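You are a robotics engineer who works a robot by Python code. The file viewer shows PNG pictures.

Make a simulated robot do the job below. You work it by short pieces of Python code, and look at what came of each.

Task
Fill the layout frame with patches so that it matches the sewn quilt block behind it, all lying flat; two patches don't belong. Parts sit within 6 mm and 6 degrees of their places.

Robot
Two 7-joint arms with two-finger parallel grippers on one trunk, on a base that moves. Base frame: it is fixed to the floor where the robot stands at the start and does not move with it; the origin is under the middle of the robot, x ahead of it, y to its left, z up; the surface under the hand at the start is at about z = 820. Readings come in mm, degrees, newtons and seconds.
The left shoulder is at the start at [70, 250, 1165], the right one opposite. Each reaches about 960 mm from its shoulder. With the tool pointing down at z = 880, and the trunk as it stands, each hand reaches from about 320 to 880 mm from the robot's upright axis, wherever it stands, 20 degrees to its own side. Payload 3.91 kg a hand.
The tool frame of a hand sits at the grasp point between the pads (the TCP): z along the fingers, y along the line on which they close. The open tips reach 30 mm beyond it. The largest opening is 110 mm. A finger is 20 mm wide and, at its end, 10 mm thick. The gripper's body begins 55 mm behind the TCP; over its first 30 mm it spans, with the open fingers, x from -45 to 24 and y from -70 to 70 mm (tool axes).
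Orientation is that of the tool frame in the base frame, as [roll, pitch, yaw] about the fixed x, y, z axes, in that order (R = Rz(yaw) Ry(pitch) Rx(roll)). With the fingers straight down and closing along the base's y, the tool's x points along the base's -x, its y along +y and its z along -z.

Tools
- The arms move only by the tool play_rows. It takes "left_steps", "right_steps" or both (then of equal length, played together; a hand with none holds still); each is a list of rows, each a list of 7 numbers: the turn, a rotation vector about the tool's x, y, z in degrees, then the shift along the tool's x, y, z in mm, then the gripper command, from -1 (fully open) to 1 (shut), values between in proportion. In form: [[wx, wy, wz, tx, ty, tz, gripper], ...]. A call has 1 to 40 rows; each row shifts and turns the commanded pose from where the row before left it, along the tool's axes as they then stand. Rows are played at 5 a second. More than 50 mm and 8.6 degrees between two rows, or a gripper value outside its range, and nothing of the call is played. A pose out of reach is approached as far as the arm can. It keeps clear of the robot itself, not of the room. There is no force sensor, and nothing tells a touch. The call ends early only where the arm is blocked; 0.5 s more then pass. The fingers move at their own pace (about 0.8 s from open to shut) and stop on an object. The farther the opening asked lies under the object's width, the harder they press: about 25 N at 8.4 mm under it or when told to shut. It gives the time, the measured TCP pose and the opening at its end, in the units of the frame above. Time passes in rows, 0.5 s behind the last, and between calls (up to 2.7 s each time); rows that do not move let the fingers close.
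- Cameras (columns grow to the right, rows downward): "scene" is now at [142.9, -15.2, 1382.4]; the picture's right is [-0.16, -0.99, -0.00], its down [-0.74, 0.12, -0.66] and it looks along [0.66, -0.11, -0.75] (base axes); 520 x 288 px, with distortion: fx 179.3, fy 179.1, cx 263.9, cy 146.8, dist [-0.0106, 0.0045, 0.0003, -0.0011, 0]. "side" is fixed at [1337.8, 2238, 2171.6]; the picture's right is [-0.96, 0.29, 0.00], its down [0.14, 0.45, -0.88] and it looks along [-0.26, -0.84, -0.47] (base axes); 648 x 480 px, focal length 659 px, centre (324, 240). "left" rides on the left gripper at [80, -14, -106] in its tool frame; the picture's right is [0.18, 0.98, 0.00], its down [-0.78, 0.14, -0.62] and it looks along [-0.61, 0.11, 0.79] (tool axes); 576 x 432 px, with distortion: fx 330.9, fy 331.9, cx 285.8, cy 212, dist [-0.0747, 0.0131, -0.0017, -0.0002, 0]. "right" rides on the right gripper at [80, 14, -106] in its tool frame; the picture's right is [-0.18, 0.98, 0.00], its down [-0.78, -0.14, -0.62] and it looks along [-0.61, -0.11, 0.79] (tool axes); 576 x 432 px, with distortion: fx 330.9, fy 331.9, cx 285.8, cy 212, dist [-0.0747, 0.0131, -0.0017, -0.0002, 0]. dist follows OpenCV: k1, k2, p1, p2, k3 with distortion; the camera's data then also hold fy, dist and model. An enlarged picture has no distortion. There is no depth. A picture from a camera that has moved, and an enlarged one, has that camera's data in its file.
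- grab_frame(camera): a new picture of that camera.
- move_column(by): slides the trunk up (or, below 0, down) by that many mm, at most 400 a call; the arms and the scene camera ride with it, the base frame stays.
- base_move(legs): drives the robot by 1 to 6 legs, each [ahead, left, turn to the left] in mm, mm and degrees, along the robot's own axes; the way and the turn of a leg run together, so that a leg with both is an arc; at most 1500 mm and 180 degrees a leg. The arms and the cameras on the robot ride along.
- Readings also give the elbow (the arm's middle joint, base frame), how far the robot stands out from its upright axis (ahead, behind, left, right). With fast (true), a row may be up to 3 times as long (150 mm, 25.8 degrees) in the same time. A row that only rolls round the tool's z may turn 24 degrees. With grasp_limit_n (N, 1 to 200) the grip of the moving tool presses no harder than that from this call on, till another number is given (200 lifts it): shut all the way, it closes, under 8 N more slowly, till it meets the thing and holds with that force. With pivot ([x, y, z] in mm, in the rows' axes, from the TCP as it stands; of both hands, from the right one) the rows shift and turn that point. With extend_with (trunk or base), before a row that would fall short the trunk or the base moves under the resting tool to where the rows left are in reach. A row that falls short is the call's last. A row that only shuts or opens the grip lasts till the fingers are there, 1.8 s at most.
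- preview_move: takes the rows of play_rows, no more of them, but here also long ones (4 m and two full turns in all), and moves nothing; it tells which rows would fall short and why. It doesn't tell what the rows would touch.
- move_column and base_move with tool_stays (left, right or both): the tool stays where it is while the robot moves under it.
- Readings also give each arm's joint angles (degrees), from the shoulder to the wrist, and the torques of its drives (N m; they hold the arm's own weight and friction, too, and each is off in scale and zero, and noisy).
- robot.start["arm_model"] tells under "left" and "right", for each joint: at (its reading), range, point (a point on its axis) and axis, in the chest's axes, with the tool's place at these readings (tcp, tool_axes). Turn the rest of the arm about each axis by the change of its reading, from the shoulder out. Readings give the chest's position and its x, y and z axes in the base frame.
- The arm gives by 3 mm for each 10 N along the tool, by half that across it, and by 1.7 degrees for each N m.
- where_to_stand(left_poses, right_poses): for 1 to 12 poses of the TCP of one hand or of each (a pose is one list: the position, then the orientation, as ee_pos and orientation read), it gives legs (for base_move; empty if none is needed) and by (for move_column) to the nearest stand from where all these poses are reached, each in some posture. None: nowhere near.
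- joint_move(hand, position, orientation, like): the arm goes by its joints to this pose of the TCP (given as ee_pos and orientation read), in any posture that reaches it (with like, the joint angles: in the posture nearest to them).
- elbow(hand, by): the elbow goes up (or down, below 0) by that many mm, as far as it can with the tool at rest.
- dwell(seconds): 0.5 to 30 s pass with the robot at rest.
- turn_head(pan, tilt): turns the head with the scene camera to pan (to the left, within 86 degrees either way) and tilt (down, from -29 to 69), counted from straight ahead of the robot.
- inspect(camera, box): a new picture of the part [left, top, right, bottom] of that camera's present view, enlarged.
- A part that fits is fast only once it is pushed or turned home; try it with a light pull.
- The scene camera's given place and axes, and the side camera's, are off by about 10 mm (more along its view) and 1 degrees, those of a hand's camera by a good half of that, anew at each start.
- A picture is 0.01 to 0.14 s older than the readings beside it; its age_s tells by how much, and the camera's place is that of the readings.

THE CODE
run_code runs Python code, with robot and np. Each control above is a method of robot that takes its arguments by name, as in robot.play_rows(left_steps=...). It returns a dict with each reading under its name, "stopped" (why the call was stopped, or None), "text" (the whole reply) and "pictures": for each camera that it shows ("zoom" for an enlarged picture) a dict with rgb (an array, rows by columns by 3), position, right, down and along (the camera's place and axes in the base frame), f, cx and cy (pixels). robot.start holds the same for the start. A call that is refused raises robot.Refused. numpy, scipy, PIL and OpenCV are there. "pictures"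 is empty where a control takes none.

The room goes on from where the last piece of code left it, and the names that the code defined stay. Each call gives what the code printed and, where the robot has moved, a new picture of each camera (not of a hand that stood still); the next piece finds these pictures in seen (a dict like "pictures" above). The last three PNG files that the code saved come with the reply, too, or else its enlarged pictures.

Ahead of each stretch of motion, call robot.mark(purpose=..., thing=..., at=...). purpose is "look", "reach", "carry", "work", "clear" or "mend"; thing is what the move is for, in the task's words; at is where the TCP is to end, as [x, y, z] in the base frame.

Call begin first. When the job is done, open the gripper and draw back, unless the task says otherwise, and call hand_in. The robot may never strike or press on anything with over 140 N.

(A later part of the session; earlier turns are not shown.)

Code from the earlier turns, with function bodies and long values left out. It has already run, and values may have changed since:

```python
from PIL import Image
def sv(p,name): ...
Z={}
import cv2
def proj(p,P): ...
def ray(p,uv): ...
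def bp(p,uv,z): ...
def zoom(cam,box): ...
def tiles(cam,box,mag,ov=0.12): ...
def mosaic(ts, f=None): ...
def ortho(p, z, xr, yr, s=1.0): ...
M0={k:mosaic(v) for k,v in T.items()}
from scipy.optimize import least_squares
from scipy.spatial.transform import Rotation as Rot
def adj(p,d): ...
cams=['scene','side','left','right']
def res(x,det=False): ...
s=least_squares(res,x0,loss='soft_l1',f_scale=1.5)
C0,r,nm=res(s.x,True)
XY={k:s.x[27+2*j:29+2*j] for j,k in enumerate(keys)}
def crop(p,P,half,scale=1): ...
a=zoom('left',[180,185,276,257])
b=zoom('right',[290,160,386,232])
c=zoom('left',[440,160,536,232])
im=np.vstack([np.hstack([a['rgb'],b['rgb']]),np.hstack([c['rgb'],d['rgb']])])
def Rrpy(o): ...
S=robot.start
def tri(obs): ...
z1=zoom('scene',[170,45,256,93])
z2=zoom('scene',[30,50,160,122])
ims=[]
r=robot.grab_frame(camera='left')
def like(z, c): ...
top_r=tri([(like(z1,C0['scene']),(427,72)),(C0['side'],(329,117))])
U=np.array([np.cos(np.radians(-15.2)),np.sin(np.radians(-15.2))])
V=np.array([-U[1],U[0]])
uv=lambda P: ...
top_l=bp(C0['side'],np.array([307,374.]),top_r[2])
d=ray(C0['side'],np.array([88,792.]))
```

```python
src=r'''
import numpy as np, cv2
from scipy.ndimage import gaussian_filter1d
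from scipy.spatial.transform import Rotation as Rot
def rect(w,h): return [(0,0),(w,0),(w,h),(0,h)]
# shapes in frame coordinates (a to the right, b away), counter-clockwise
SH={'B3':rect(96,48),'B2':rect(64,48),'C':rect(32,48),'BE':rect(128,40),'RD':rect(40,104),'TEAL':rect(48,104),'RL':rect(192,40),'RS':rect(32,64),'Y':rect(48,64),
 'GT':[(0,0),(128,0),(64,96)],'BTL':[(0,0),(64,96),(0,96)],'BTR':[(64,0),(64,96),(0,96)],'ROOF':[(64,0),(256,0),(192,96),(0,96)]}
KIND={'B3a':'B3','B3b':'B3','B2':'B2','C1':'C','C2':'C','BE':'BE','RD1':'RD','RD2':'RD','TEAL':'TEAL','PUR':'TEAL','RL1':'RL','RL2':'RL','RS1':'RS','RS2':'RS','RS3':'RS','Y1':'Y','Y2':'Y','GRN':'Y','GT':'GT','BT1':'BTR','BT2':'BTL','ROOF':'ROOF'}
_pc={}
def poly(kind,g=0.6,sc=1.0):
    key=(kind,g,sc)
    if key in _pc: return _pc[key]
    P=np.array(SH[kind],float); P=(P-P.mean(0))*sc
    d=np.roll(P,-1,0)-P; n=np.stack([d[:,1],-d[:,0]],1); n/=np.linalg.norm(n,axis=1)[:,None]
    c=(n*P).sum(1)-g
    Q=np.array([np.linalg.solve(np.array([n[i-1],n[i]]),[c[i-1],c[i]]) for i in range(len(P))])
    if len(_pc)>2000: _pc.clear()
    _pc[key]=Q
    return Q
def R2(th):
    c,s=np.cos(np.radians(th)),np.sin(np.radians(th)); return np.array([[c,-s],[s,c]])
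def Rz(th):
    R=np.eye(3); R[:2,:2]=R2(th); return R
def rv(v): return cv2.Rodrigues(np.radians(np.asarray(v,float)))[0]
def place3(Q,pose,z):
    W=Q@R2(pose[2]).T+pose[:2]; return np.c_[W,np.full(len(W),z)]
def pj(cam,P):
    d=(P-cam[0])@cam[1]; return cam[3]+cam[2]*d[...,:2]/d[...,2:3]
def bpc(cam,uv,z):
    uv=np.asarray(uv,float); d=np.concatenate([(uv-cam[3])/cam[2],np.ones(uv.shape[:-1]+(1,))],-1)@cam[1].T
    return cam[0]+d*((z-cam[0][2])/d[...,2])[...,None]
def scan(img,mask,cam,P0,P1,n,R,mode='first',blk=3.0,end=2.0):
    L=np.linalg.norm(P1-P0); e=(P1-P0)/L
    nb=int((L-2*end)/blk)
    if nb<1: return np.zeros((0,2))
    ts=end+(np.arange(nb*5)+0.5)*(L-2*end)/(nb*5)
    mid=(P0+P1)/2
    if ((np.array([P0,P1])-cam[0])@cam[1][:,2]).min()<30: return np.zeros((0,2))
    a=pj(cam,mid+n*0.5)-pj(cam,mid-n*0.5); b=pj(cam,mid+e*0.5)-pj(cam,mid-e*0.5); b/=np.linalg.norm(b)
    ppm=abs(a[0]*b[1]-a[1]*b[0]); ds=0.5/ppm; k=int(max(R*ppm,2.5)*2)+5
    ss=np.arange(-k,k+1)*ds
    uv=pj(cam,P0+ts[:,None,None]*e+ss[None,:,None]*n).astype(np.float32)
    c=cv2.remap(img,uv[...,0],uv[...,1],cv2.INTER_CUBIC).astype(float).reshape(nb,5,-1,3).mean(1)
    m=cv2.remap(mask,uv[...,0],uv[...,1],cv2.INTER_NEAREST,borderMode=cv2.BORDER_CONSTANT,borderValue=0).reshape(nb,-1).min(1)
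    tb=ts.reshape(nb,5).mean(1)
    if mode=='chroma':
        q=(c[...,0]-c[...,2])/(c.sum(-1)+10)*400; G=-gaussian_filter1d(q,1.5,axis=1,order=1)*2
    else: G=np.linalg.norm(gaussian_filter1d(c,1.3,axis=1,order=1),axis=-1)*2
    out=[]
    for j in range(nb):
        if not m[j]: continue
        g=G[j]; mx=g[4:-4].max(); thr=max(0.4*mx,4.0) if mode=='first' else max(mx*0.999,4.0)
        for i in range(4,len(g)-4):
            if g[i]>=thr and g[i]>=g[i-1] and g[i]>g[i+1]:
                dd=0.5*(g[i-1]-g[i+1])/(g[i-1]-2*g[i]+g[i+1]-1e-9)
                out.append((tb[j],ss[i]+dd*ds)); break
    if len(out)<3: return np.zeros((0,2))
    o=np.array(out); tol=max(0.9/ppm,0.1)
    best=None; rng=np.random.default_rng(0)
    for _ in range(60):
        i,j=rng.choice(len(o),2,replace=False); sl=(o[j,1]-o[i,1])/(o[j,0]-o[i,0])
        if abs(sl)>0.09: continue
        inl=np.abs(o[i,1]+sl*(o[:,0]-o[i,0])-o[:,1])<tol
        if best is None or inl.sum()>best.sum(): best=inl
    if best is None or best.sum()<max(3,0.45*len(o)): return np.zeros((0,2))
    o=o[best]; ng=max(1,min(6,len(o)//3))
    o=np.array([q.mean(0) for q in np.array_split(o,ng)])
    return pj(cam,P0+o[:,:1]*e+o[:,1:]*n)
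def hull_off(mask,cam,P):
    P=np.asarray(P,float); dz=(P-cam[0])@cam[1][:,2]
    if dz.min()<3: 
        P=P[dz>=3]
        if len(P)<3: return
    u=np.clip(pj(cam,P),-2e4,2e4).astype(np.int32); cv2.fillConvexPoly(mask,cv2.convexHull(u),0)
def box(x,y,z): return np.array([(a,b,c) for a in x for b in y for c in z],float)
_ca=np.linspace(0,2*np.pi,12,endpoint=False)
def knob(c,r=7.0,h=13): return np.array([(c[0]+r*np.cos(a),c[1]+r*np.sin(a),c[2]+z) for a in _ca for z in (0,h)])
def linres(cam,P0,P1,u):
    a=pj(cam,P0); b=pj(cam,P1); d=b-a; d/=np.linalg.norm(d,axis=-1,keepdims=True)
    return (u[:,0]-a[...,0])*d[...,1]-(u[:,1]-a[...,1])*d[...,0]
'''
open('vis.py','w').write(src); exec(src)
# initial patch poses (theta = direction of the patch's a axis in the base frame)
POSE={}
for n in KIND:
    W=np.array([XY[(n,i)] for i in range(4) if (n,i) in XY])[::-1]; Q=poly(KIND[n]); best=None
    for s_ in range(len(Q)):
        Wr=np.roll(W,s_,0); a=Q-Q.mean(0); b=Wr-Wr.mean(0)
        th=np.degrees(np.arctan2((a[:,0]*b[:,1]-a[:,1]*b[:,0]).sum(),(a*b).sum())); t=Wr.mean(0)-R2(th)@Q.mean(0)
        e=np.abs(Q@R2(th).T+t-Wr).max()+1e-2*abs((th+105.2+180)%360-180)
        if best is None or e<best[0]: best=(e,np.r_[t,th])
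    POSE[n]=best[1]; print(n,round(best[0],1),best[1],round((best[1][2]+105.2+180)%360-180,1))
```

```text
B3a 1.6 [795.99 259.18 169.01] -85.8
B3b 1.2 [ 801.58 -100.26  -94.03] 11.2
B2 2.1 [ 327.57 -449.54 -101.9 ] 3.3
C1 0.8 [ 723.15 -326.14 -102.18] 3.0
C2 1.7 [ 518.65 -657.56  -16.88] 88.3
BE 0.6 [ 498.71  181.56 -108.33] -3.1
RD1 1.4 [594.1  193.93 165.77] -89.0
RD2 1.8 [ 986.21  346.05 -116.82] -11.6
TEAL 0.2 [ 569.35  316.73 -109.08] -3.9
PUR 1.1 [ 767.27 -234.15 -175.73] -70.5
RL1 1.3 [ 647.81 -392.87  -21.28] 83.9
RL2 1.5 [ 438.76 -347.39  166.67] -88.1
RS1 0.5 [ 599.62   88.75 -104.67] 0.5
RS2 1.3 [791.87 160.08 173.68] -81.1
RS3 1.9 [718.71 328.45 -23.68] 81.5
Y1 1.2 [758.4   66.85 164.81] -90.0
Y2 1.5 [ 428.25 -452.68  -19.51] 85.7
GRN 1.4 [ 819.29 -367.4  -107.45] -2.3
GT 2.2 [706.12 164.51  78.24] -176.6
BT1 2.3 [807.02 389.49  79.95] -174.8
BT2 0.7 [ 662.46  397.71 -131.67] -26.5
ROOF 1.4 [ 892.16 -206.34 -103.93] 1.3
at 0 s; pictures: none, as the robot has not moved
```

```python
src2=r'''
PAR={};PRI={};PICS=[];BLK=[]
def addpar(k,v,sig,mean=None):
    PAR[k]=np.array(v,float); PRI[k]=(np.array(v if mean is None else mean,float),np.array(sig,float)*np.ones(len(v)))
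def mkpic(p,camname,rd=None,stand=0,sig=(0.6,0.25)):
    A=np.stack([p['right'],p['down'],p['along']],1); U_,_,Vt=np.linalg.svd(A)
    q=dict(img=p['rgb'],f=p['f'],c=np.array([p['cx'],p['cy']]),pos=np.array(p['position']),R=U_@Vt,cam=camname,stand=stand,id=len(PICS),rd=rd)
    if camname in MOUNT:
        mp,mR=MOUNT[camname]; q['tR']=q['R']@mR.T; q['tp']=q['pos']-q['tR']@mp; q['grip']=rd[camname+'_grip_width']
        addpar(('pn',q['id']),np.zeros(6),[sig[0]]*3+[sig[1]]*3)
    else: addpar(('pn',q['id']),np.zeros(6),[0.5]*3+[0.05]*3 if camname=='scene' else 1e-3)
    PICS.append(q); return q
def camkeys(q): return ['he_'+q['cam'],('pn',q['id'])]+([('stand',q['stand'])] if q['cam']!='side' else [])
def world_of(q,P=PAR):
    # rigid map from the readings' frame to the fitted world
    d=P[('pn',q['id'])]; o=q.get('tp',q['pos']); R=rv(d[3:]); t=o+d[:3]-R@o
    if q['cam']!='side':
        s=P[('stand',q['stand'])]; Rs=rv(s[3:]); o2=np.array([560,-120,830.]); t=Rs@(t-o2)+o2+s[:3]; R=Rs@R
    return R,t
def camof(q,P=PAR):
    he=P['he_'+q['cam']]; R,t=world_of(q,P)
    return (R@(q['pos']+q['R']@he[:3])+t,R@q['R']@rv(he[3:]),q['f'],q['c'])
def toolof(q,P=PAR):
    R,t=world_of(q,P); return R@q['tp']+t,R@q['tR']
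# dims: g, scale, z of a patch's top on the table ; fd: half a, half b, rail width, z rail, z floor, bevel
def objverts(key,P=PAR,q=None):
    D=P['dims']; Q=poly(KIND[key[1]],D[0],D[1]); v=P[key]
    if key[0]=='tab': return place3(Q,v,D[2])
    if key[0]=='in': return place3(Q,v,D[2]+D[3])
    if key[0]=='held':
        tp,tR=toolof(q,P); H=HREF[key]
        L=np.c_[Q@R2(v[2]).T,np.zeros(len(Q))]@rv([v[4],v[5],0]).T+[v[0],v[1],v[3]]
        return (L@H[1].T+H[0])@tR.T+tp
def frame_edges(cam,P=PAR):
    f=P['frame']; wa,wb,rw,zr,zf,bev=P['fd']; R=R2(f[2]); out=[]
    for i,(n,h,l) in enumerate([((0,-1),wb,wa),((1,0),wa,wb),((0,1),wb,wa),((-1,0),wa,wb)]):
        n=R@np.array(n,float); e=np.array([-n[1],n[0]])
        for outer in (0,1):
            hh=h+rw*outer; nn=n if outer else -n; c=f[:2]+n*hh
            tn=-((cam[0][:2]-c)@nn)/(cam[0][2]-zr); hidden=tn>0
            if hidden: z=zr; c=c-nn*bev*(1+tn-np.sqrt(1+tn*tn))
            else: z=zf
            ll=l+rw*outer-3
            out.append((np.r_[c-e*ll,z],np.r_[c+e*ll,z],np.r_[nn,0],hidden,outer))
    return out
def blkres(b,P=PAR):
    q=PICS[b['pic']]; cam=camof(q,P)
    if b['key']=='frame':
        E=frame_edges(cam,P); return linres(cam,np.array([E[i][0] for i in b['e']]),np.array([E[i][1] for i in b['e']]),b['u'])/b['s']
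    if b['key']=='fing':
        tp,tR=toolof(q,P); fx,fy,fz=P['fing']; L=b['L']*[fx,0,0]+b['L']*[0,q['grip']/2+fy,0]+[0,0,fz]
        return ((pj(cam,L@tR.T+tp)-b['u'])/b['s']).ravel()
    W=objverts(b['key'],P,q); return linres(cam,W[b['e']],W[(b['e']+1)%len(W)],b['u'])/b['s']
def blkkeys(b):
    return camkeys(PICS[b['pic']])+(['frame','fd'] if b['key']=='frame' else ['fing'] if b['key']=='fing' else [b['key'],'dims'])
def solve(free=None,blks=None,it=3,cov=False):
    blks=BLK if blks is None else blks
    if free is None: free=list(PAR)
    off={};n=0
    for k in free: off[k]=n; n+=len(PAR[k])
    blks=[b for b in blks if any(k in off for k in blkkeys(b))]
    for _ in range(it):
        A=np.zeros((n,n)); g=np.zeros(n)
        for k in free:
            i=np.arange(len(PAR[k]))+off[k]; m,s_=PRI[k]; A[i,i]+=1/s_**2; g[i]+=(PAR[k]-m)/s_**2
        for b in blks:
            r=blkres(b); J=[];ix=[]
            for k in blkkeys(b):
                if k not in off: continue
                for j in range(len(PAR[k])):
                    h=1e-5 if (k=='dims' and j==1) else 1e-3
                    o=PAR[k][j]; PAR[k][j]=o+h; J.append((blkres(b)-r)/h); PAR[k][j]=o; ix.append(off[k]+j)
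            J=np.array(J).T; w=1/(1+(r/(2.0 if _ else 6.0))**2)
            A[np.ix_(ix,ix)]+=J.T@(J*w[:,None]); g[ix]+=J.T@(w*r)
        d=-np.linalg.solve(A,g)
        for k in free: PAR[k]=PAR[k]+d[off[k]:off[k]+len(PAR[k])]
    if cov:
        Ci=np.sqrt(np.diag(np.linalg.inv(A))); return {k:Ci[off[k]:off[k]+len(PAR[k])] for k in free}
def gripmask(mask,cam,tp,tR,w):
    T=lambda B:B@tR.T+tp
    for sg in (-1,1):
        hull_off(mask,cam,T(box((-11.5,11.5),(sg*(w/2-1.5),sg*(w/2+12)),(31.5,0))))
        hull_off(mask,cam,T(box((-12,12),(sg*(w/2-1.5),sg*(w/2+17)),(8,-45))))
        hull_off(mask,cam,T(box((-15,16),(sg*(w/2-3),sg*(w/2+20)),(-40,-58))))
    for y0 in range(-72,72,24): hull_off(mask,cam,T(box((-46,26),(y0,y0+24),(-53,-90))))
def observe(q,R=1.0,keys=None,frame=True):
    global BLK
    cam=camof(q); img=q['img']; base=(img.max(-1)>0).astype(np.uint8); base=cv2.erode(base,np.ones((7,7),np.uint8))
    if 'tp' in q: gripmask(base,cam,*toolof(q),q['grip'])
    for B in q.get('occ',[]): hull_off(base,cam,B)
    Ws={k:objverts(k,PAR,q) for k in q['objs']}
    for k,W in Ws.items(): hull_off(base,cam,knob(W.mean(0)))
    held=[k for k in Ws if k[0]=='held']; mk=base.copy()
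    for k in held:
        W=Ws[k]; c=W.mean(0); Wx=c+(W-c)*(1+0.3/np.linalg.norm(W-c,axis=1))[:,None]; hull_off(mk,cam,np.r_[Wx,Wx-[0,0,7]])
    s_=q.get('s',0.6); new=[]
    for k,W in Ws.items():
        if keys is not None and k not in keys: continue
        es=[];us=[]
        u=pj(cam,W)
        if ((W-cam[0])@cam[1][:,2]).min()<30 or (u.max(0)<0).any() or (u.min(0)>img.shape[1::-1]).any(): continue
        nz=np.cross(W[1]-W[0],W[2]-W[1]); nz/=np.linalg.norm(nz)
        for i in range(len(W)):
            a,b=W[i],W[(i+1)%len(W)]; n=np.cross(b-a,nz); n/=np.linalg.norm(n)
            u=scan(img,base if k[0]=='held' else mk,cam,a,b,n,R,blk=3.0 if 'tp' not in q else 2.0)
            es+=[i]*len(u); us+=list(u)
        if es: new.append(dict(pic=q['id'],key=k,e=np.array(es),u=np.array(us),s=s_))
    if frame:
        mf=mk.copy(); mo=mk.copy()
        for k,W in Ws.items():
            if k[0]!='held':
                c=W.mean(0); Wx=c+(W-c)*(1+1.0/np.linalg.norm(W-c,axis=1))[:,None]; hull_off(mf,cam,np.r_[Wx,Wx-[0,0,7]])
        es=[];us=[]
        for i,(a,b,n,hid,outer) in enumerate(frame_edges(cam)):
            if outer and not hid: continue
            for j in range(4):
                u=scan(img,mf,cam,a+(b-a)*j/4,a+(b-a)*(j+1)/4,n,R,mode='max' if outer else 'chroma',end=0.5)[::2]
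                es+=[i]*len(u); us+=list(u)
        if es: new.append(dict(pic=q['id'],key='frame',e=np.array(es),u=np.array(us),s=s_*1.5))
    ks={b['key'] for b in new}|set(keys or q['objs'])|({'frame'} if frame else set())
    BLK[:]=[b for b in BLK if not(b['pic']==q['id'] and b['key'] in ks)]+new
    return new
def draw(q,name=None,scale=1.0):
    im=q['img'].copy(); cam=camof(q)
    for k in q['objs']:
        W=objverts(k,PAR,q)
        if ((W-cam[0])@cam[1][:,2]).min()>30: cv2.polylines(im,[(pj(cam,W)*16).astype(np.int32)],True,(0,255,255),1,cv2.LINE_AA,4)
    for b in BLK:
        if b['pic']==q['id'] and b['key']!='fing':
            for u,r in zip(b['u'],blkres(b)): cv2.circle(im,tuple((u*16).astype(int).tolist()),48,(0,255,0) if abs(r)<2.5 else (255,0,255),-1,cv2.LINE_AA,4)
    if scale!=1: im=cv2.resize(im,None,fx=scale,fy=scale,interpolation=cv2.INTER_AREA)
    if name: Image.fromarray(im).save(name)
    return im
def report(ids=None):
    for q in PICS:
        if ids is not None and q['id'] not in ids: continue
        r=[blkres(b)*b['s'] for b in BLK if b['pic']==q['id']]
        if r: r=np.concatenate(r); print(q['id'],q['cam'],q.get('tag',''),len(r),'mad px %.2f'%(1.48*np.median(np.abs(r))),'out',(np.abs(r)>2).sum(),'pn',PAR[('pn',q['id'])])
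'''
open('ba.py','w').write(src2); exec(src2)
MOUNT={};HREF={}
for h,sg in [('left',-1),('right',1)]:
    Rt=Rrpy(S[h+'_orientation']); p=M0[h]
    Rc=Rt.T@np.stack([p['right'],p['down'],p['along']],1); print(h,np.round(Rc.T,4).tolist())
    al=np.array([-80,-14*sg,104.0]); al/=np.linalg.norm(al); ri=np.cross(al,[0,0,1.]); ri/=np.linalg.norm(ri); ri*=np.sign(ri[1])
    print('  looks at z=',-106+np.hypot(80,14)*Rc[2,2]/np.hypot(Rc[0,2],Rc[1,2]), 'azim',np.degrees(np.arctan2(Rc[1,2],-Rc[0,2])))
```

```text
left [[0.178, 0.984, -0.002], [-0.7761, 0.1392, -0.615], [-0.6049, 0.1111, 0.7885]]
  looks at z= -1.878042663244642 azim 10.40285855813216
right [[-0.1785, 0.9839, -0.0003], [-0.7756, -0.1408, -0.6154], [-0.6055, -0.1096, 0.7882]]
  looks at z= -1.969240325831791 azim -10.260332609183822
at 0 s; pictures: none, as the robot has not moved
```

```python
for h,sg in [('left',-1),('right',1)]:
    mp=np.array([80,14.*sg,-106]); al=np.array([0,0,-2.])-mp; al/=np.linalg.norm(al); ri=np.cross(al,[0,0,1.]); ri/=np.linalg.norm(ri); ri*=np.sign(ri[1])
    MOUNT[h]=(mp,np.stack([ri,np.cross(al,ri),al],1))
PAR.clear();PRI.clear();PICS.clear();BLK.clear()
for i,c in enumerate(cams):
    Rm=np.stack([M0[c]['right'],M0[c]['down'],M0[c]['along']],1); d=s.x[6*i:6*i+6]
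    addpar('he_'+c,np.r_[Rm.T@d[:3],Rm.T@d[3:]],[8]*3+[0.8]*3 if i<2 else [4]*3+[0.5]*3,mean=np.zeros(6))
addpar(('stand',0),np.zeros(6),1e-3)
addpar('dims',[0.6,1.0,827.6,4.5],[0.4,0.01,5,0.7])
addpar('frame',[558.74,-123.82,-105.25],[20,20,5])
addpar('fd',[161.5,145.5,14,831.5,825.5,0.7],[3,3,2,5,5,0.3])
addpar('fing',[10,0.2,30],[0.5,0.3,0.3])
CUR={}
for n in KIND: CUR[n]=('tab',n,0); addpar(CUR[n],POSE[n],[10,10,5])
for c in cams:
    q=mkpic(M0[c],c,S); q['objs']=list(CUR.values()); q['tag']='start'
w2=lambda u_,v_,z:np.r_[U*u_+V*v_,z]
EASEL=[np.array([w2(805,v_,1106) for v_ in (185,547)]+[w2(975,v_,820) for v_ in (185,547)])]+[np.array([w2(778,v_,820),w2(835,v_,1015),w2(950,v_,820)]+[w2(778,v_+8,820)]) for v_ in (253,463)]
PICS[1]['occ']=EASEL
def tozoom(z,u,q): return (np.array(u)+0.5-[z['cx'],z['cy']])/z['f']*q['f']+q['c']
for q,l in [(PICS[2],[('left125',(304,87),(1,-1,0)),('left125',(320,378),(-1,-1,0)),('left370',(233,79),(1,1,0)),('left370',(116,328),(-1,1,0))]),
            (PICS[3],[('right135',(335,95),(1,-1,0)),('right135',(441,337),(-1,-1,0)),('right380',(189,118),(1,1,0)),('right380',(179,391),(-1,1,0))])]:
    BLK.append(dict(pic=q['id'],key='fing',u=np.array([tozoom(Z[a],u,q) for a,u,_ in l]),L=np.array([x[2] for x in l],float),s=1.0))
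# camera init for hands is rough: first pass with wide search and without the fingers
fb=list(BLK); BLK.clear()
for R_ in (2.0,1.2):
    for q in PICS: observe(q,R_)
    solve()
BLK+=fb
sd=solve(it=6,cov=True)
report()
for k in ['he_scene','he_side','he_left','he_right','dims','frame','fd','fing']: print(k,np.round(PAR[k],3).tolist(),sd[k])
print([blkres(b) for b in fb])
draw(PICS[0],'a.png'); draw(PICS[2],'b.png',0.8)
```

```text
0 scene start 463 mad px 0.25 out 2 pn [ 0.03  0.03 -0.05  0.   -0.    0.  ]
1 side start 424 mad px 0.22 out 3 pn [ 0.  0. -0. -0.  0.  0.]
2 left start 223 mad px 0.18 out 0 pn [-0.41 -0.73  0.03  0.    0.05 -0.31]
3 right start 179 mad px 0.16 out 0 pn [ 0.29  0.53  0.11 -0.1   0.11  0.28]
he_scene [-9.881, 2.664, 13.592, 0.028, -0.314, 0.041] [0.93 0.79 1.13 0.06 0.08 0.08]
he_side [-6.688, 8.714, -13.79, 0.28, 0.012, -0.446] [3.7  1.2  4.34 0.01 0.08 0.04]
he_left [1.838, -0.965, 0.769, 0.117, 0.055, -0.434] [0.66 0.63 0.81 0.22 0.21 0.08]
he_right [-1.684, 0.151, -5.362, 0.611, -0.136, 0.459] [0.68 0.66 0.83 0.22 0.21 0.08]
dims [0.427, 1.001, 826.021, 4.5] [0.02 0.   1.02 0.7 ]
frame [558.088, -123.039, -105.449] [0.62 0.45 0.09]
fd [160.748, 144.606, 15.723, 829.972, 824.045, 0.561] [0.26 0.24 0.14 1.03 1.02 0.28]
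fing [9.686, 0.343, 29.982] [0.08 0.27 0.3 ]
[array([ 0.21,  0.73, -0.07, -0.18, -0.41, -0.33,  0.6 , -0.05]), array([-0.57, -0.2 ,  0.36, -0.46,  0.16, -0.28, -0.22,  1.01])]
at 0 s; pictures: a.png, b.png
```

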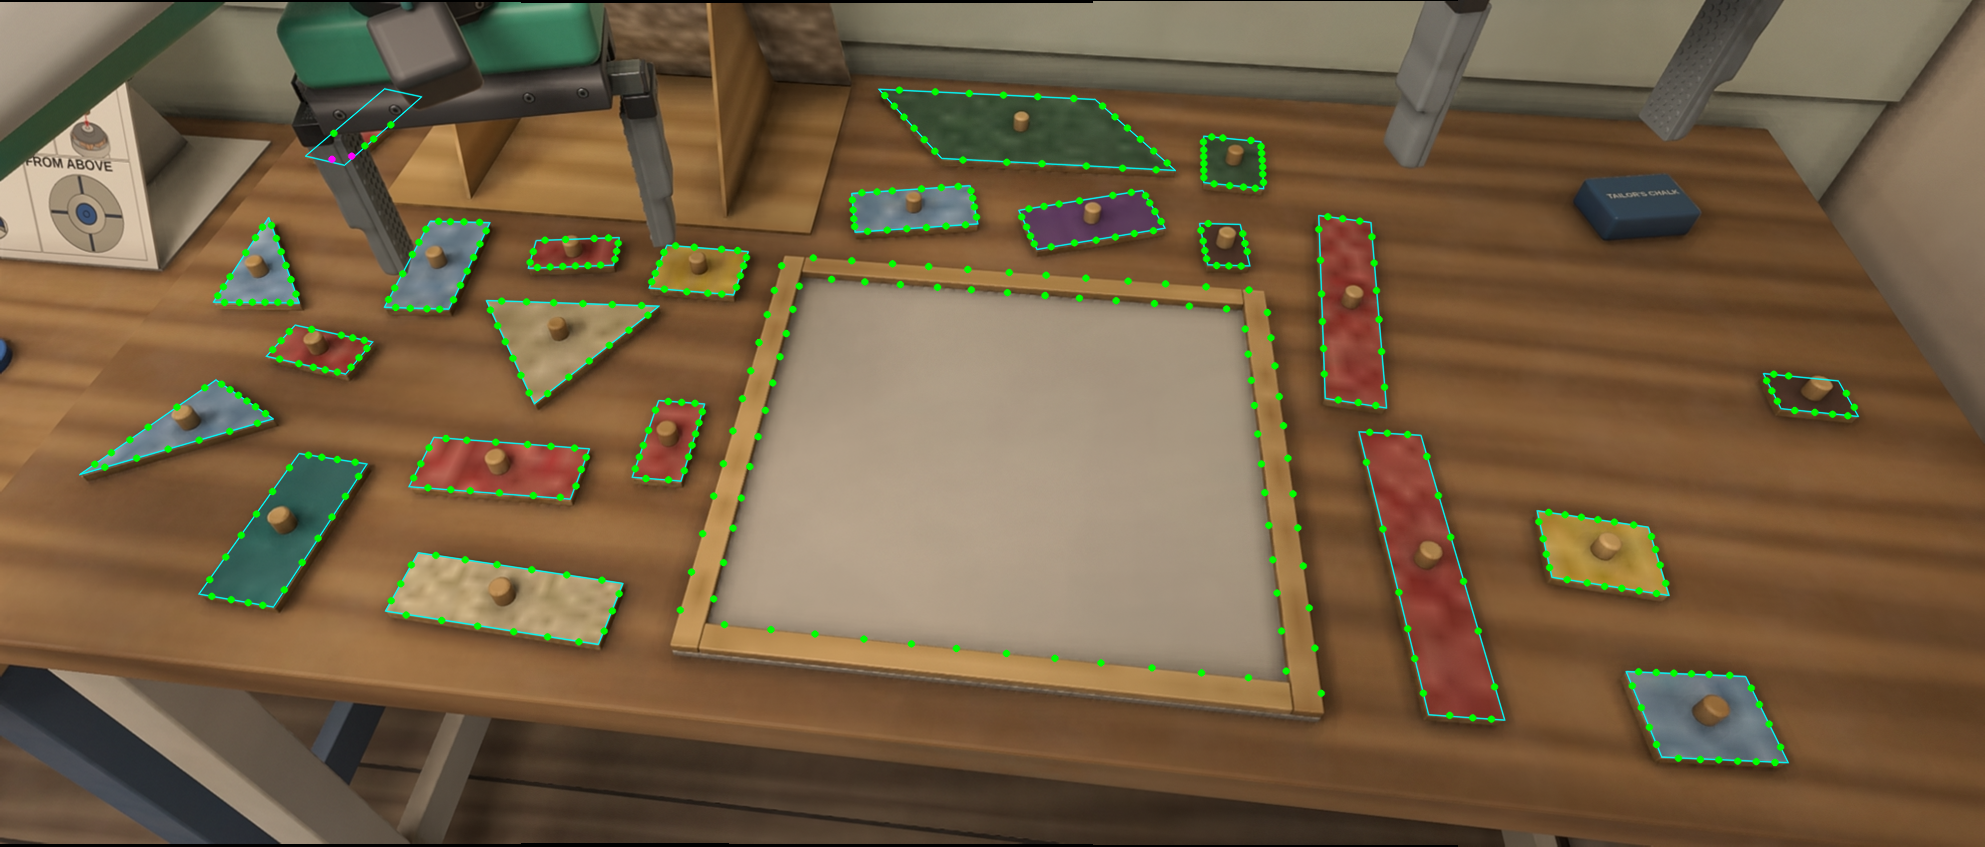

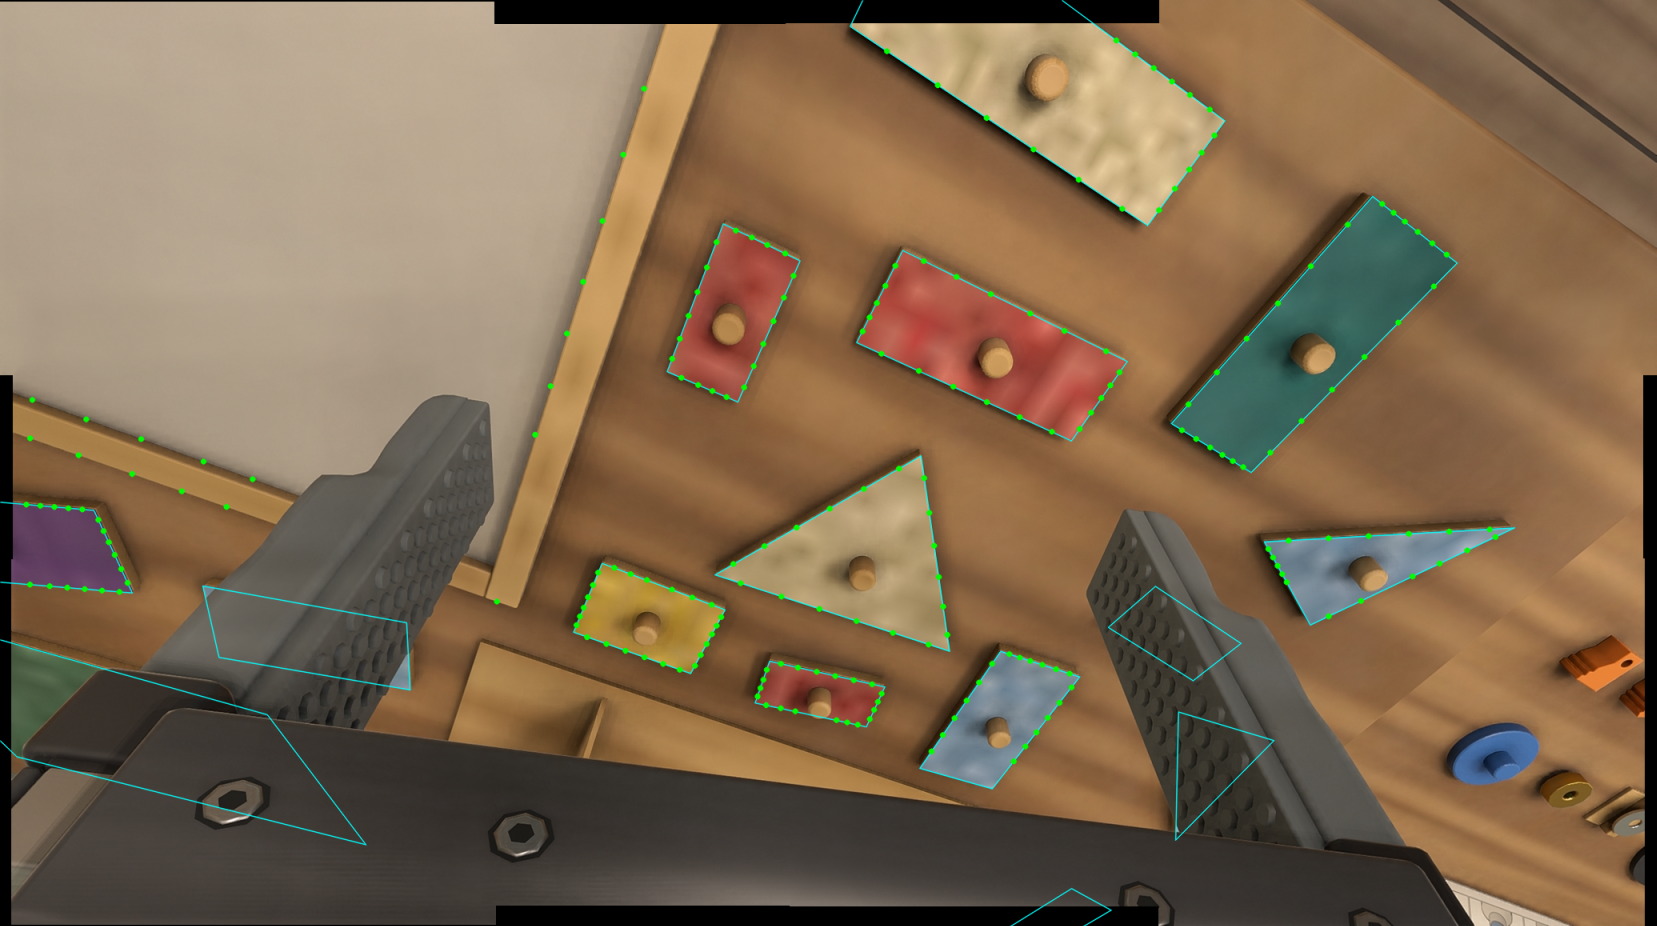

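```python
AM=S['arm_model']
def fk(h,q):
    m=AM[h]; R=np.eye(3); t=np.zeros(3); pts=[]
    for i in range(7):
        p=np.array(m['point'][i]); pts.append(R@p+t); Ri=rv(np.array(m['axis'][i])*(q[i]-m['at'][i])); t=R@(p-Ri@p)+t; R=R@Ri
    return R@np.array(m['tcp'])+t,R@np.array(m['tool_axes']).T,np.array(pts)
def ik(h,p,R,q0):
    rg=np.array(AM[h]['range']); mid=rg.mean(1); half=(rg[:,1]-rg[:,0])/2
    def f(q):
        a,b,_=fk(h,q); return np.r_[a-p,3*np.degrees(Rot.from_matrix(b@R.T).as_rotvec()),0.3*((q-mid)/half)**5,0.002*(q-q0)]
    s_=least_squares(f,np.clip(q0,rg[:,0]+1,rg[:,1]-1),bounds=(rg[:,0],rg[:,1])); return s_.x,np.linalg.norm(s_.fun[:6])
RDN=np.diag([-1.,1,-1])
def toolR(psi,lean=0): return Rz(psi)@RDN@rv([0,lean,0])
# slots: lower-left corner offsets of the SH polygons
SLOT={'RL2':(128,0),'RD2':(0,0),'TEAL':(40,0),'RD1':(88,0),'BE':(0,104),'RS1':(128,40),'Y1':(160,40),'RS2':(208,40),'RS3':(288,40),'Y2':(240,40),'RL1':(128,104),'ROOF':(64,144),
      'BT1':(256,144),'GT':(0,144),'BT2':(0,144),'B3a':(0,240),'C1':(96,240),'B3b':(128,240),'C2':(224,240),'B2':(256,240)}
HAND={n:('right' if n in 'RL2 Y2 RL1 ROOF C1 B3b C2 B2'.split() else 'left') for n in SLOT}
def slot_ab(n): return (np.array(SH[KIND[n]],float).mean(0)+SLOT[n]-[160,144])*PAR['dims'][1]
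def f2w(ab): f=PAR['frame']; return f[:2]+R2(f[2])@np.asarray(ab,float)
def w2f(xy): f=PAR['frame']; return (np.asarray(xy)[...,:2]-f[:2])@R2(f[2])
wrap=lambda a:(a+180)%360-180
# yaw at the pick relative to the table, and turn of the patch
def turn_of(n,sgn=0):
    d=wrap(PAR['frame'][2]-PAR[CUR[n]][2])
    c=[d,d-360,d+360] if KIND[n] in('GT','BTL','BTR') else [d+180*k for k in (-2,-1,0,1,2)]
    return min(c,key=lambda x:abs(x-sgn))
PLAN={'RL2':(0,90),'RD2':(0,0),'TEAL':(0,0),'RD1':(-45,-90),'BE':(0,0),'RS1':(0,0),'Y1':(-70,-90),'RS2':(-70,-90),'RS3':(-60,-90),'Y2':(0,90),'RL1':(0,90),'ROOF':(0,0),
      'BT1':(-130,-180),'GT':(-130,-180),'BT2':(0,0),'B3a':(-60,-90),'C1':(0,0),'B3b':(0,0),'C2':(0,90),'B2':(0,0)}  # yaw at the place, wished turn
print('lean check: tool z at lean +20',toolR(0,20)[:,2])
for u0,v0 in [(130,30),(170,30)]:
    print('stand',u0,v0)
    b=w2(u0,v0,0); Rb=Rz(-15.4)
    for n in SLOT:
        h=HAND[n]; t=turn_of(n,PLAN[n][1]); pl=-15.4+PLAN[n][0]; pk=pl-t; out=[]
        for xy,ps in [(PAR[CUR[n]][:2],pk),(f2w(slot_ab(n)),pl)]:
            P=Rb.T@(np.r_[xy,860]-b)-np.array(S['chest position']); q0=np.array(AM[h]['at']); q0[6]+= (ps+15.4)*(1 if h=='left' else -1)
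            q,e=ik(h,P,Rb.T@toolR(ps),q0); out.append('%s e%.0f'%(np.round(q).astype(int).tolist(),e))
        print(n,h[0],round(pk+15.4),round(t),*out)
```

```text
lean check: tool z at lean +20 [-0.34  0.   -0.94]
stand 130 30
RL2 r -88 88 [66, 62, -86, 135, -110, 86, -19] e0 [75, 28, -99, 136, -111, 88, -71] e0
RD2 l -12 12 [75, 43, -74, 38, 79, -84, -19] e0 [72, 43, -94, 137, 69, -88, 94] e0
TEAL l -4 4 [57, 94, -81, 134, 75, -72, 38] e0 [74, 35, -96, 134, 70, -88, 100] e0
RD1 l 46 -91 [60, 73, -79, 133, 72, -83, 106] e0 [75, 27, -97, 130, 71, -88, 59] e0
BE l -3 3 [4, 51, -20, 144, 58, -115, 53] e12 [74, 35, -93, 124, 73, -87, 89] e0
RS1 l 1 -1 [69, 55, -87, 128, 72, -87, 74] e0 [76, 22, -97, 124, 73, -88, 104] e0
Y1 l 20 -90 [73, 46, -84, 100, 77, -86, 74] e0 [76, 15, -97, 120, 74, -87, 36] e0
RS2 l 29 -99 [71, 55, -81, 97, 78, -85, 71] e0 [77, 9, -97, 115, 75, -87, 37] e0
RS3 l 21 -81 [60, 80, -74, 109, 81, -79, 50] e0 [76, -2, -96, 104, 76, -88, 47] e0
Y2 r -95 95 [61, 77, -79, 129, -106, 81, -32] e0 [74, 37, -95, 132, -109, 88, -84] e0
RL1 r -96 96 [75, 45, -86, 97, -101, 84, -31] e0 [76, 30, -94, 121, -106, 87, -88] e0
ROOF r 1 -1 [80, -13, -86, 13, -98, 82, -155] e0 [77, 24, -93, 108, -103, 86, -96] e0
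BT1 l 55 -185 [62, 74, -72, 88, 83, -81, 69] e0 [77, 0, -92, 85, 78, -87, -44] e0
GT l 54 -184 [67, 62, -80, 113, 76, -85, 105] e0 [75, 34, -91, 115, 75, -87, -48] e0
BT2 l -26 26 [59, 93, -79, 114, 83, -72, -4] e0 [74, 39, -89, 112, 75, -86, 73] e0
B3a l 34 -94 [67, 65, -76, 96, 80, -84, 65] e0 [75, 32, -89, 101, 77, -86, 8] e0
C1 r 4 -4 [78, 30, -89, 83, -99, 84, -131] e0 [79, 11, -93, 87, -101, 85, -103] e0
B3b r 12 -12 [79, -2, -91, 56, -98, 84, -133] e0 [78, 20, -92, 94, -101, 85, -105] e0
C2 r -92 92 [65, 73, -76, 93, -97, 80, -69] e0 [77, 28, -91, 99, -102, 85, -109] e0
B2 r 4 -4 [55, 91, -82, 142, -111, 73, -130] e0 [77, 35, -90, 102, -102, 85, -113] e0
stand 170 30
RL2 r -88 88 [64, 65, -86, 141, -113, 86, -15] e0 [74, 25, -102, 140, -113, 89, -64] e0
RD2 l -12 12 [72, 52, -75, 53, 81, -84, -12] e0 [71, 43, -97, 142, 66, -89, 101] e0
TEAL l -4 4 [57, 100, -85, 139, 72, -68, 39] e0 [73, 34, -99, 139, 67, -89, 107] e0
RD1 l 46 -91 [57, 76, -79, 139, 70, -82, 109] e0 [75, 25, -100, 135, 69, -89, 66] e0
BE l -3 3 [1, 52, -19, 144, 62, -115, 54] e37 [74, 35, -95, 130, 71, -88, 95] e0
RS1 l 1 -1 [68, 57, -88, 134, 70, -87, 79] e0 [75, 20, -98, 129, 71, -88, 110] e0
Y1 l 20 -90 [72, 49, -85, 108, 77, -86, 78] e0 [76, 14, -99, 125, 72, -88, 42] e0
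RS2 l 29 -99 [69, 59, -80, 105, 78, -85, 74] e0 [77, 7, -99, 120, 74, -88, 43] e0
RS3 l 21 -81 [59, 85, -75, 115, 80, -76, 52] e0 [76, -4, -97, 108, 75, -88, 53] e0
Y2 r -95 95 [58, 81, -79, 135, -108, 79, -30] e0 [73, 36, -97, 137, -112, 88, -78] e0
RL1 r -96 96 [74, 48, -86, 105, -102, 85, -27] e0 [75, 30, -96, 127, -108, 87, -82] e0
ROOF r 1 -1 [80, 0, -89, 42, -98, 83, -138] e0 [77, 25, -94, 114, -105, 86, -90] e0
BT1 l 55 -185 [60, 80, -73, 96, 84, -79, 71] e0 [77, 0, -94, 92, 77, -87, -38] e0
GT l 54 -184 [65, 66, -80, 120, 75, -85, 108] e0 [75, 35, -92, 122, 73, -87, -43] e0
BT2 l -26 26 [60, 98, -83, 120, 82, -69, -3] e0 [74, 41, -90, 119, 74, -87, 79] e0
B3a l 34 -94 [64, 70, -75, 104, 79, -83, 67] e0 [75, 35, -89, 108, 76, -86, 14] e0
C1 r 4 -4 [77, 34, -89, 92, -101, 84, -125] e0 [78, 12, -93, 95, -102, 85, -97] e0
B3b r 12 -12 [79, 2, -92, 67, -99, 84, -126] e0 [78, 21, -93, 101, -102, 85, -99] e0
C2 r -92 92 [62, 79, -75, 100, -97, 79, -67] e0 [77, 30, -92, 106, -103, 85, -103] e0
B2 r 4 -4 [-6, 103, -30, 144, -109, 59, -128] e14 [76, 37, -91, 109, -103, 85, -107] e0
at 0 s; pictures: none, as the robot has not moved
```

```python
for h in ['left']:
    m=AM[h]
    for e4 in (20,30,40,50,130,135,140,144):
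        q=np.array(m['at']); q[3]=e4; _,_,pt=fk(h,q); print(e4,np.linalg.norm(pt[5]-pt[1]).round())
Wr={}
for n in SLOT:
    Wr[n]=[np.r_[PAR[CUR[n]][:2],1048],np.r_[f2w(slot_ab(n)),1052],np.r_[PAR[CUR[n]][:2],1090],np.r_[f2w(slot_ab(n)),1090]]
for w in Wr['RD2']: w[:2]-=U*93; w[2]-=21
res_=[]
for x in range(60,200,10):
  for y in range(-80,81,10):
    for hd in range(-20,6,2):
      for dz in (0,50,100):
        sh={'left':np.r_[R2(hd)@[70,250]+[x,y],1165+dz],'right':np.r_[R2(hd)@[70,-250]+[x,y],1165+dz]}
        D={n:[np.linalg.norm(w-sh[HAND[n]]) for w in Wr[n]] for n in SLOT}
        lo=min(D,key=lambda n:min(D[n])); hi=max(D,key=lambda n:max(D[n]))
        res_.append((min(min(D[lo])-270,760-max(D[hi])),x,y,hd,dz,lo,round(min(D[lo])),hi,round(max(D[hi]))))
for dz in (0,50,100):
    for r_ in sorted([r for r in res_ if r[4]==dz],reverse=True)[:4]: print(r_)
print([r for r in sorted(res_,reverse=True) if r[3]==0 and r[4]==0][:3])
for u_ in [(160,268),(269,141),(126,85)]: print(uv(bp(C0['scene'],np.array(u_,float),820)))
```

```text
20 765.0
30 754.0
40 737.0
50 715.0
130 363.0
135 333.0
140 302.0
144 277.0
(np.float64(12.300249701864459), 120, 50, -8, 0, 'RL2', 283, 'ROOF', 748)
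(np.float64(12.218399580701544), 120, 40, -8, 0, 'RL2', 285, 'ROOF', 748)
(np.float64(12.026859972287127), 100, 20, -2, 0, 'B2', 282, 'ROOF', 742)
(np.float64(12.002856118153204), 120, 30, -8, 0, 'RL2', 287, 'ROOF', 748)
(np.float64(20.005886981707988), 130, 20, -6, 50, 'B2', 290, 'ROOF', 739)
(np.float64(19.74626481525047), 120, 20, -4, 50, 'RL2', 291, 'ROOF', 740)
(np.float64(18.461154097756605), 140, 20, -8, 50, 'B2', 288, 'ROOF', 738)
(np.float64(18.36205626652469), 110, 30, -2, 50, 'RL2', 288, 'ROOF', 741)
(np.float64(27.9186621363192), 160, 20, -8, 100, 'RL2', 299, 'ROOF', 732)
(np.float64(27.408989304315412), 160, 10, -8, 100, 'B2', 297, 'ROOF', 733)
(np.float64(26.98183783431989), 150, 20, -6, 100, 'RL2', 299, 'ROOF', 733)
(np.float64(26.726854716876574), 150, 30, -6, 100, 'RL2', 297, 'ROOF', 733)
[(np.float64(5.211058420356608), 90, 50, 0, 0, 'RL2', 276, 'RD2', 755), (np.float64(4.560458592665668), 90, 60, 0, 0, 'RL2', 275, 'RD2', 754), (np.float64(4.181605080742997), 90, 40, 0, 0, 'RL2', 278, 'RD2', 756)]
[680.98 674.44 820.  ]
[840.78 673.63 820.  ]
[907.29 847.   820.  ]
at 0 s; pictures: none, as the robot has not moved
```

```python
res_=[]
for x in range(120,230,10):
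  for y in range(-40,61,10):
    for hd in range(-16,3,2):
      for dz in (130,160):
        sh={'left':np.r_[R2(hd)@[70,250]+[x,y],1165+dz],'right':np.r_[R2(hd)@[70,-250]+[x,y],1165+dz]}
        D={n:[np.linalg.norm(w-sh[HAND[n]]) for w in Wr[n]] for n in SLOT}
        lo=min(D,key=lambda n:min(D[n])); hi=max(D,key=lambda n:max(D[n]))
        res_.append((round(min(min(D[lo])-277,760-max(D[hi]))),x,y,hd,dz,lo,round(min(D[lo])),hi,round(max(D[hi]))))
for dz in (130,160):
    for r_ in sorted([r for r in res_ if r[4]==dz],reverse=True)[:4]: print(r_)
def rpy(R): return Rot.from_matrix(R).as_euler('xyz',degrees=True)
def test_stand(x,y,hd,dz):
    b=np.array([x,y,dz]); Rb=Rz(hd)
    for n in SLOT:
        h=HAND[n]; t=turn_of(n,PLAN[n][1]); pl=-15.4+PLAN[n][0]; pk=pl-t; ps=[]
        for xy,a in [(PAR[CUR[n]][:2],pk),(f2w(slot_ab(n)),pl)]:
            R=toolR(a,LEAN.get(n,0))
            for z in (828,875):
                P=np.r_[xy,z]-30*R[:,2]; ps.append(np.r_[Rb.T@(P-b),rpy(Rb.T@R)].tolist())
        r=robot.where_to_stand(**{h+'_poses':ps}); print(n,r['text'].replace('\n',' ')[:150])
LEAN={'RD2':-25}
print(toolR(0,-25)[:,2])
test_stand(180,10,-8,150)
```

```text
(30, 170, 10, -6, 130, 'RL2', 307, 'ROOF', 724)
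(30, 160, 10, -4, 130, 'RL2', 307, 'ROOF', 725)
(29, 150, 10, -2, 130, 'RL2', 307, 'RD2', 731)
(28, 170, 40, -8, 130, 'RL2', 305, 'ROOF', 732)
(41, 190, 0, -6, 160, 'B2', 318, 'ROOF', 717)
(41, 180, 0, -4, 160, 'RL2', 318, 'ROOF', 718)
(38, 190, 10, -6, 160, 'RL2', 315, 'ROOF', 716)
(38, 180, 10, -4, 160, 'RL2', 315, 'ROOF', 717)
[ 0.42  0.   -0.91]
RL2 legs: [] by: 0.0
RD2 legs: [[0.0, 75.0, 0.0]] by: -200.0
TEAL legs: [] by: 0.0
RD1 legs: [] by: 0.0
BE legs: [] by: 0.0
RS1 legs: [] by: 0.0
Y1 legs: [] by: 0.0
RS2 legs: [] by: 0.0
RS3 legs: [] by: 0.0
Y2 legs: [] by: 0.0
RL1 legs: [] by: 0.0
ROOF legs: [[150.0, 0.0, 0.0]] by: 0.0
BT1 legs: [] by: -100.0
GT legs: [] by: 0.0
BT2 legs: [] by: 0.0
B3a legs: [] by: 0.0
C1 legs: [] by: 0.0
B3b legs: [[75.0, 0.0, 0.0]] by: 0.0
C2 legs: [] by: 0.0
B2 legs: [] by: 0.0
at 0 s; pictures: scene, side
```

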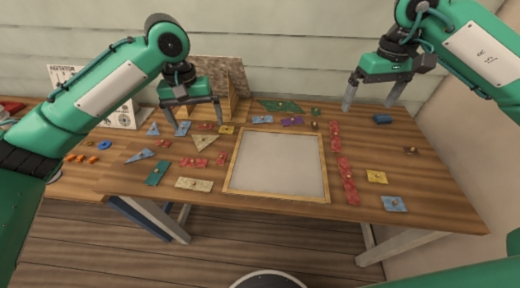

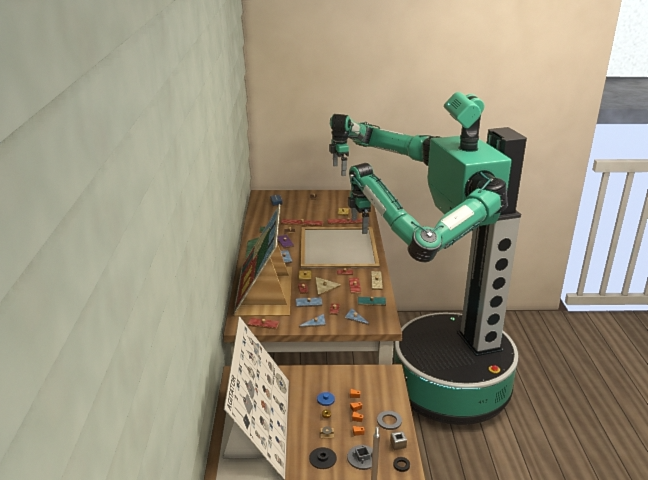

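```python
def rows_between(p0,R0,wps):
    # wps: list of (p,R,grip) ; one row each, in the tool's axes as they then stand
    out=[]
    for p,R,g in wps:
        out.append(np.r_[np.degrees(Rot.from_matrix(R0.T@R).as_rotvec()),R0.T@(p-p0),g].tolist()); p0,R0=p,R
    return out
def prev_stand(x,y,hd,dz,ns):
    b=np.array([x,y,dz]); Rb=Rz(hd)
    for n in ns:
        h=HAND[n]; t=turn_of(n,PLAN[n][1]); pl=-15.4+PLAN[n][0]; pk=pl-t; w=[]
        A,B=PAR[CUR[n]][:2],f2w(slot_ab(n))
        for xy,a,z in [(A,pk,875),(A,pk,828),(A,pk,875),((A+B)/2,(pk+pl)/2,875),(B,pl,875),(B,pl,832)]:
            R=toolR(a,LEAN.get(n,0)); P=np.r_[xy,z]-30*R[:,2]; w.append((Rb.T@(P-b),Rb.T@R,0.5))
        r=robot.preview_move(**{h+'_steps':rows_between(np.array(S[h+'_ee_pos']),Rrpy(S[h+'_orientation']),w)}); print(n,r['text'].replace('\n',' ')[:400])
prev_stand(180,10,-8,150,list(SLOT))
```

```text
RL2 every row is in reach
RD2 every row is in reach
TEAL every row is in reach
RD1 every row is in reach
BE every row is in reach
RS1 every row is in reach
Y1 every row is in reach
RS2 every row is in reach
RS3 every row is in reach
Y2 every row is in reach
RL1 every row is in reach
ROOF every row is in reach
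BT1 every row is in reach
GT every row is in reach
BT2 every row is in reach
B3a every row is in reach
C1 every row is in reach
B3b every row is in reach
C2 every row is in reach
B2 every row is in reach
at 0 s; pictures: scene, side
```

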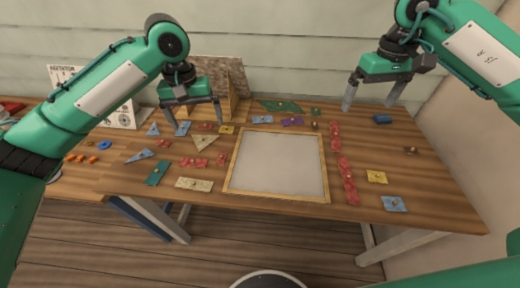

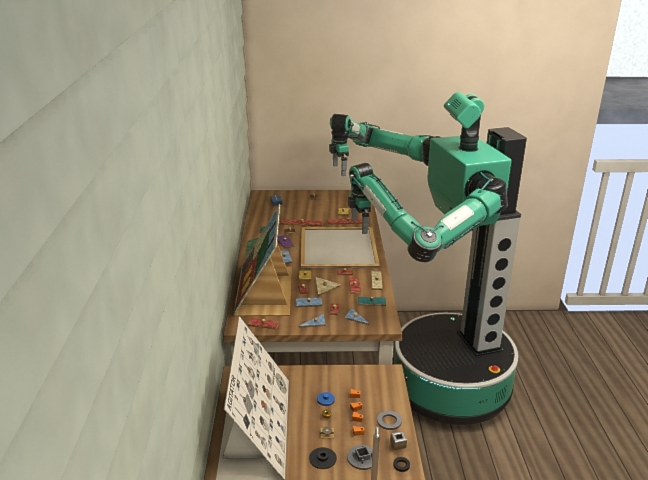

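```python
import io,contextlib
ok=True
for st_ in [(185,5,-6,150),(200,5,-6,150),(170,5,-6,150)]:
    b=io.StringIO()
    with contextlib.redirect_stdout(b): prev_stand(*st_,['RL2','RD2','BE','ROOF','B2','TEAL','RS3','B3b','BT1'])
    bad=[l for l in b.getvalue().splitlines() if 'every row' not in l]; print(st_,bad)
    if st_[0]==185 and bad: ok=False
if ok:
    robot.mark(purpose='reach',thing='long red patch',at=[438,-347,858])
    r=robot.move_column(by=150); print(r['text'])
    r=robot.base_move(legs=[[184,14,-6]]); print(r['text']); LAST=r
```

```text
(185, 5, -6, 150) []
(200, 5, -6, 150) ['B2 right hand would fall short: row 1 (row 1: joint 4 at its end (1 is at the shoulder); short by 174.0 mm and 2.0 degrees; another posture of the arm reaches the last pose; with extend_with the robot looks for a place from which the rows are in reach)']
(170, 5, -6, 150) []
time_s: 2.4
left_ee_pos: [555.3, 114.4, 1214.5]
left_orientation: [180.0, -0.1, -179.9]
left_grip_width: 109.8
left_joint angles: [78.0, 28.8, -60.5, 104.0, 84.7, -115.3, 71.3]
left_joint torques: [18.11, -3.04, 6.34, -2.58, -0.03, 0.06, -0.26]
left_elbow: [420.3, 427.4, 1250.9]
right_ee_pos: [491.0, -331.1, 1267.3]
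right_orientation: [179.9, 0.0, 180.0]
right_grip_width: 110.0
right_joint angles: [82.7, 60.9, -57.4, 115.1, -81.7, 115.1, -124.9]
right_joint torques: [18.13, 1.31, 11.66, -0.4, 0.25, -0.01, -0.08]
right_elbow: [281.0, -591.6, 1299.3]
trunk travel left (down, up): [-750.0, 190.0]
robot x, y, heading: [1.3, 0.8, -0.1]
stands out: [606.0, 290.0, 506.0, 676.0]
chest position: [5.5, -2.2, 1315.5]
chest axes: [[1.0, 0.0, -0.0041], [0.0, 1.0, 0.0009], [0.0041, -0.0009, 1.0]]
head pan, tilt: [-9.2, 48.2]
time_s: 4.7
left_ee_pos: [747.5, 60.1, 1215.6]
left_orientation: [179.9, -0.1, 174.0]
left_grip_width: 109.8
left_joint angles: [78.1, 28.7, -60.4, 104.1, 84.8, -115.4, 71.5]
left_joint torques: [17.92, -2.56, 6.56, -1.65, -0.23, 0.08, -0.31]
left_elbow: [651.2, 382.9, 1250.1]
right_ee_pos: [638.3, -375.7, 1267.1]
right_orientation: [179.9, -0.1, 174.0]
right_grip_width: 110.0
right_joint angles: [82.8, 60.9, -57.4, 115.1, -81.6, 115.2, -124.9]
right_joint torques: [18.42, 1.61, 10.8, -0.12, 0.17, -0.04, -0.05]
right_elbow: [401.4, -611.8, 1301.0]
trunk travel left (down, up): [-750.0, 190.0]
robot x, y, heading: [183.0, 2.5, -6.2]
stands out: [604.0, 290.0, 506.0, 675.0]
chest position: [189.8, 2.7, 1315.3]
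chest axes: [[0.9945, -0.1049, -0.0039], [0.1049, 0.9945, 0.0008], [0.0038, -0.0012, 1.0]]
head pan, tilt: [-9.2, 48.2]
at 5 s; pictures: scene, right, left, side
```

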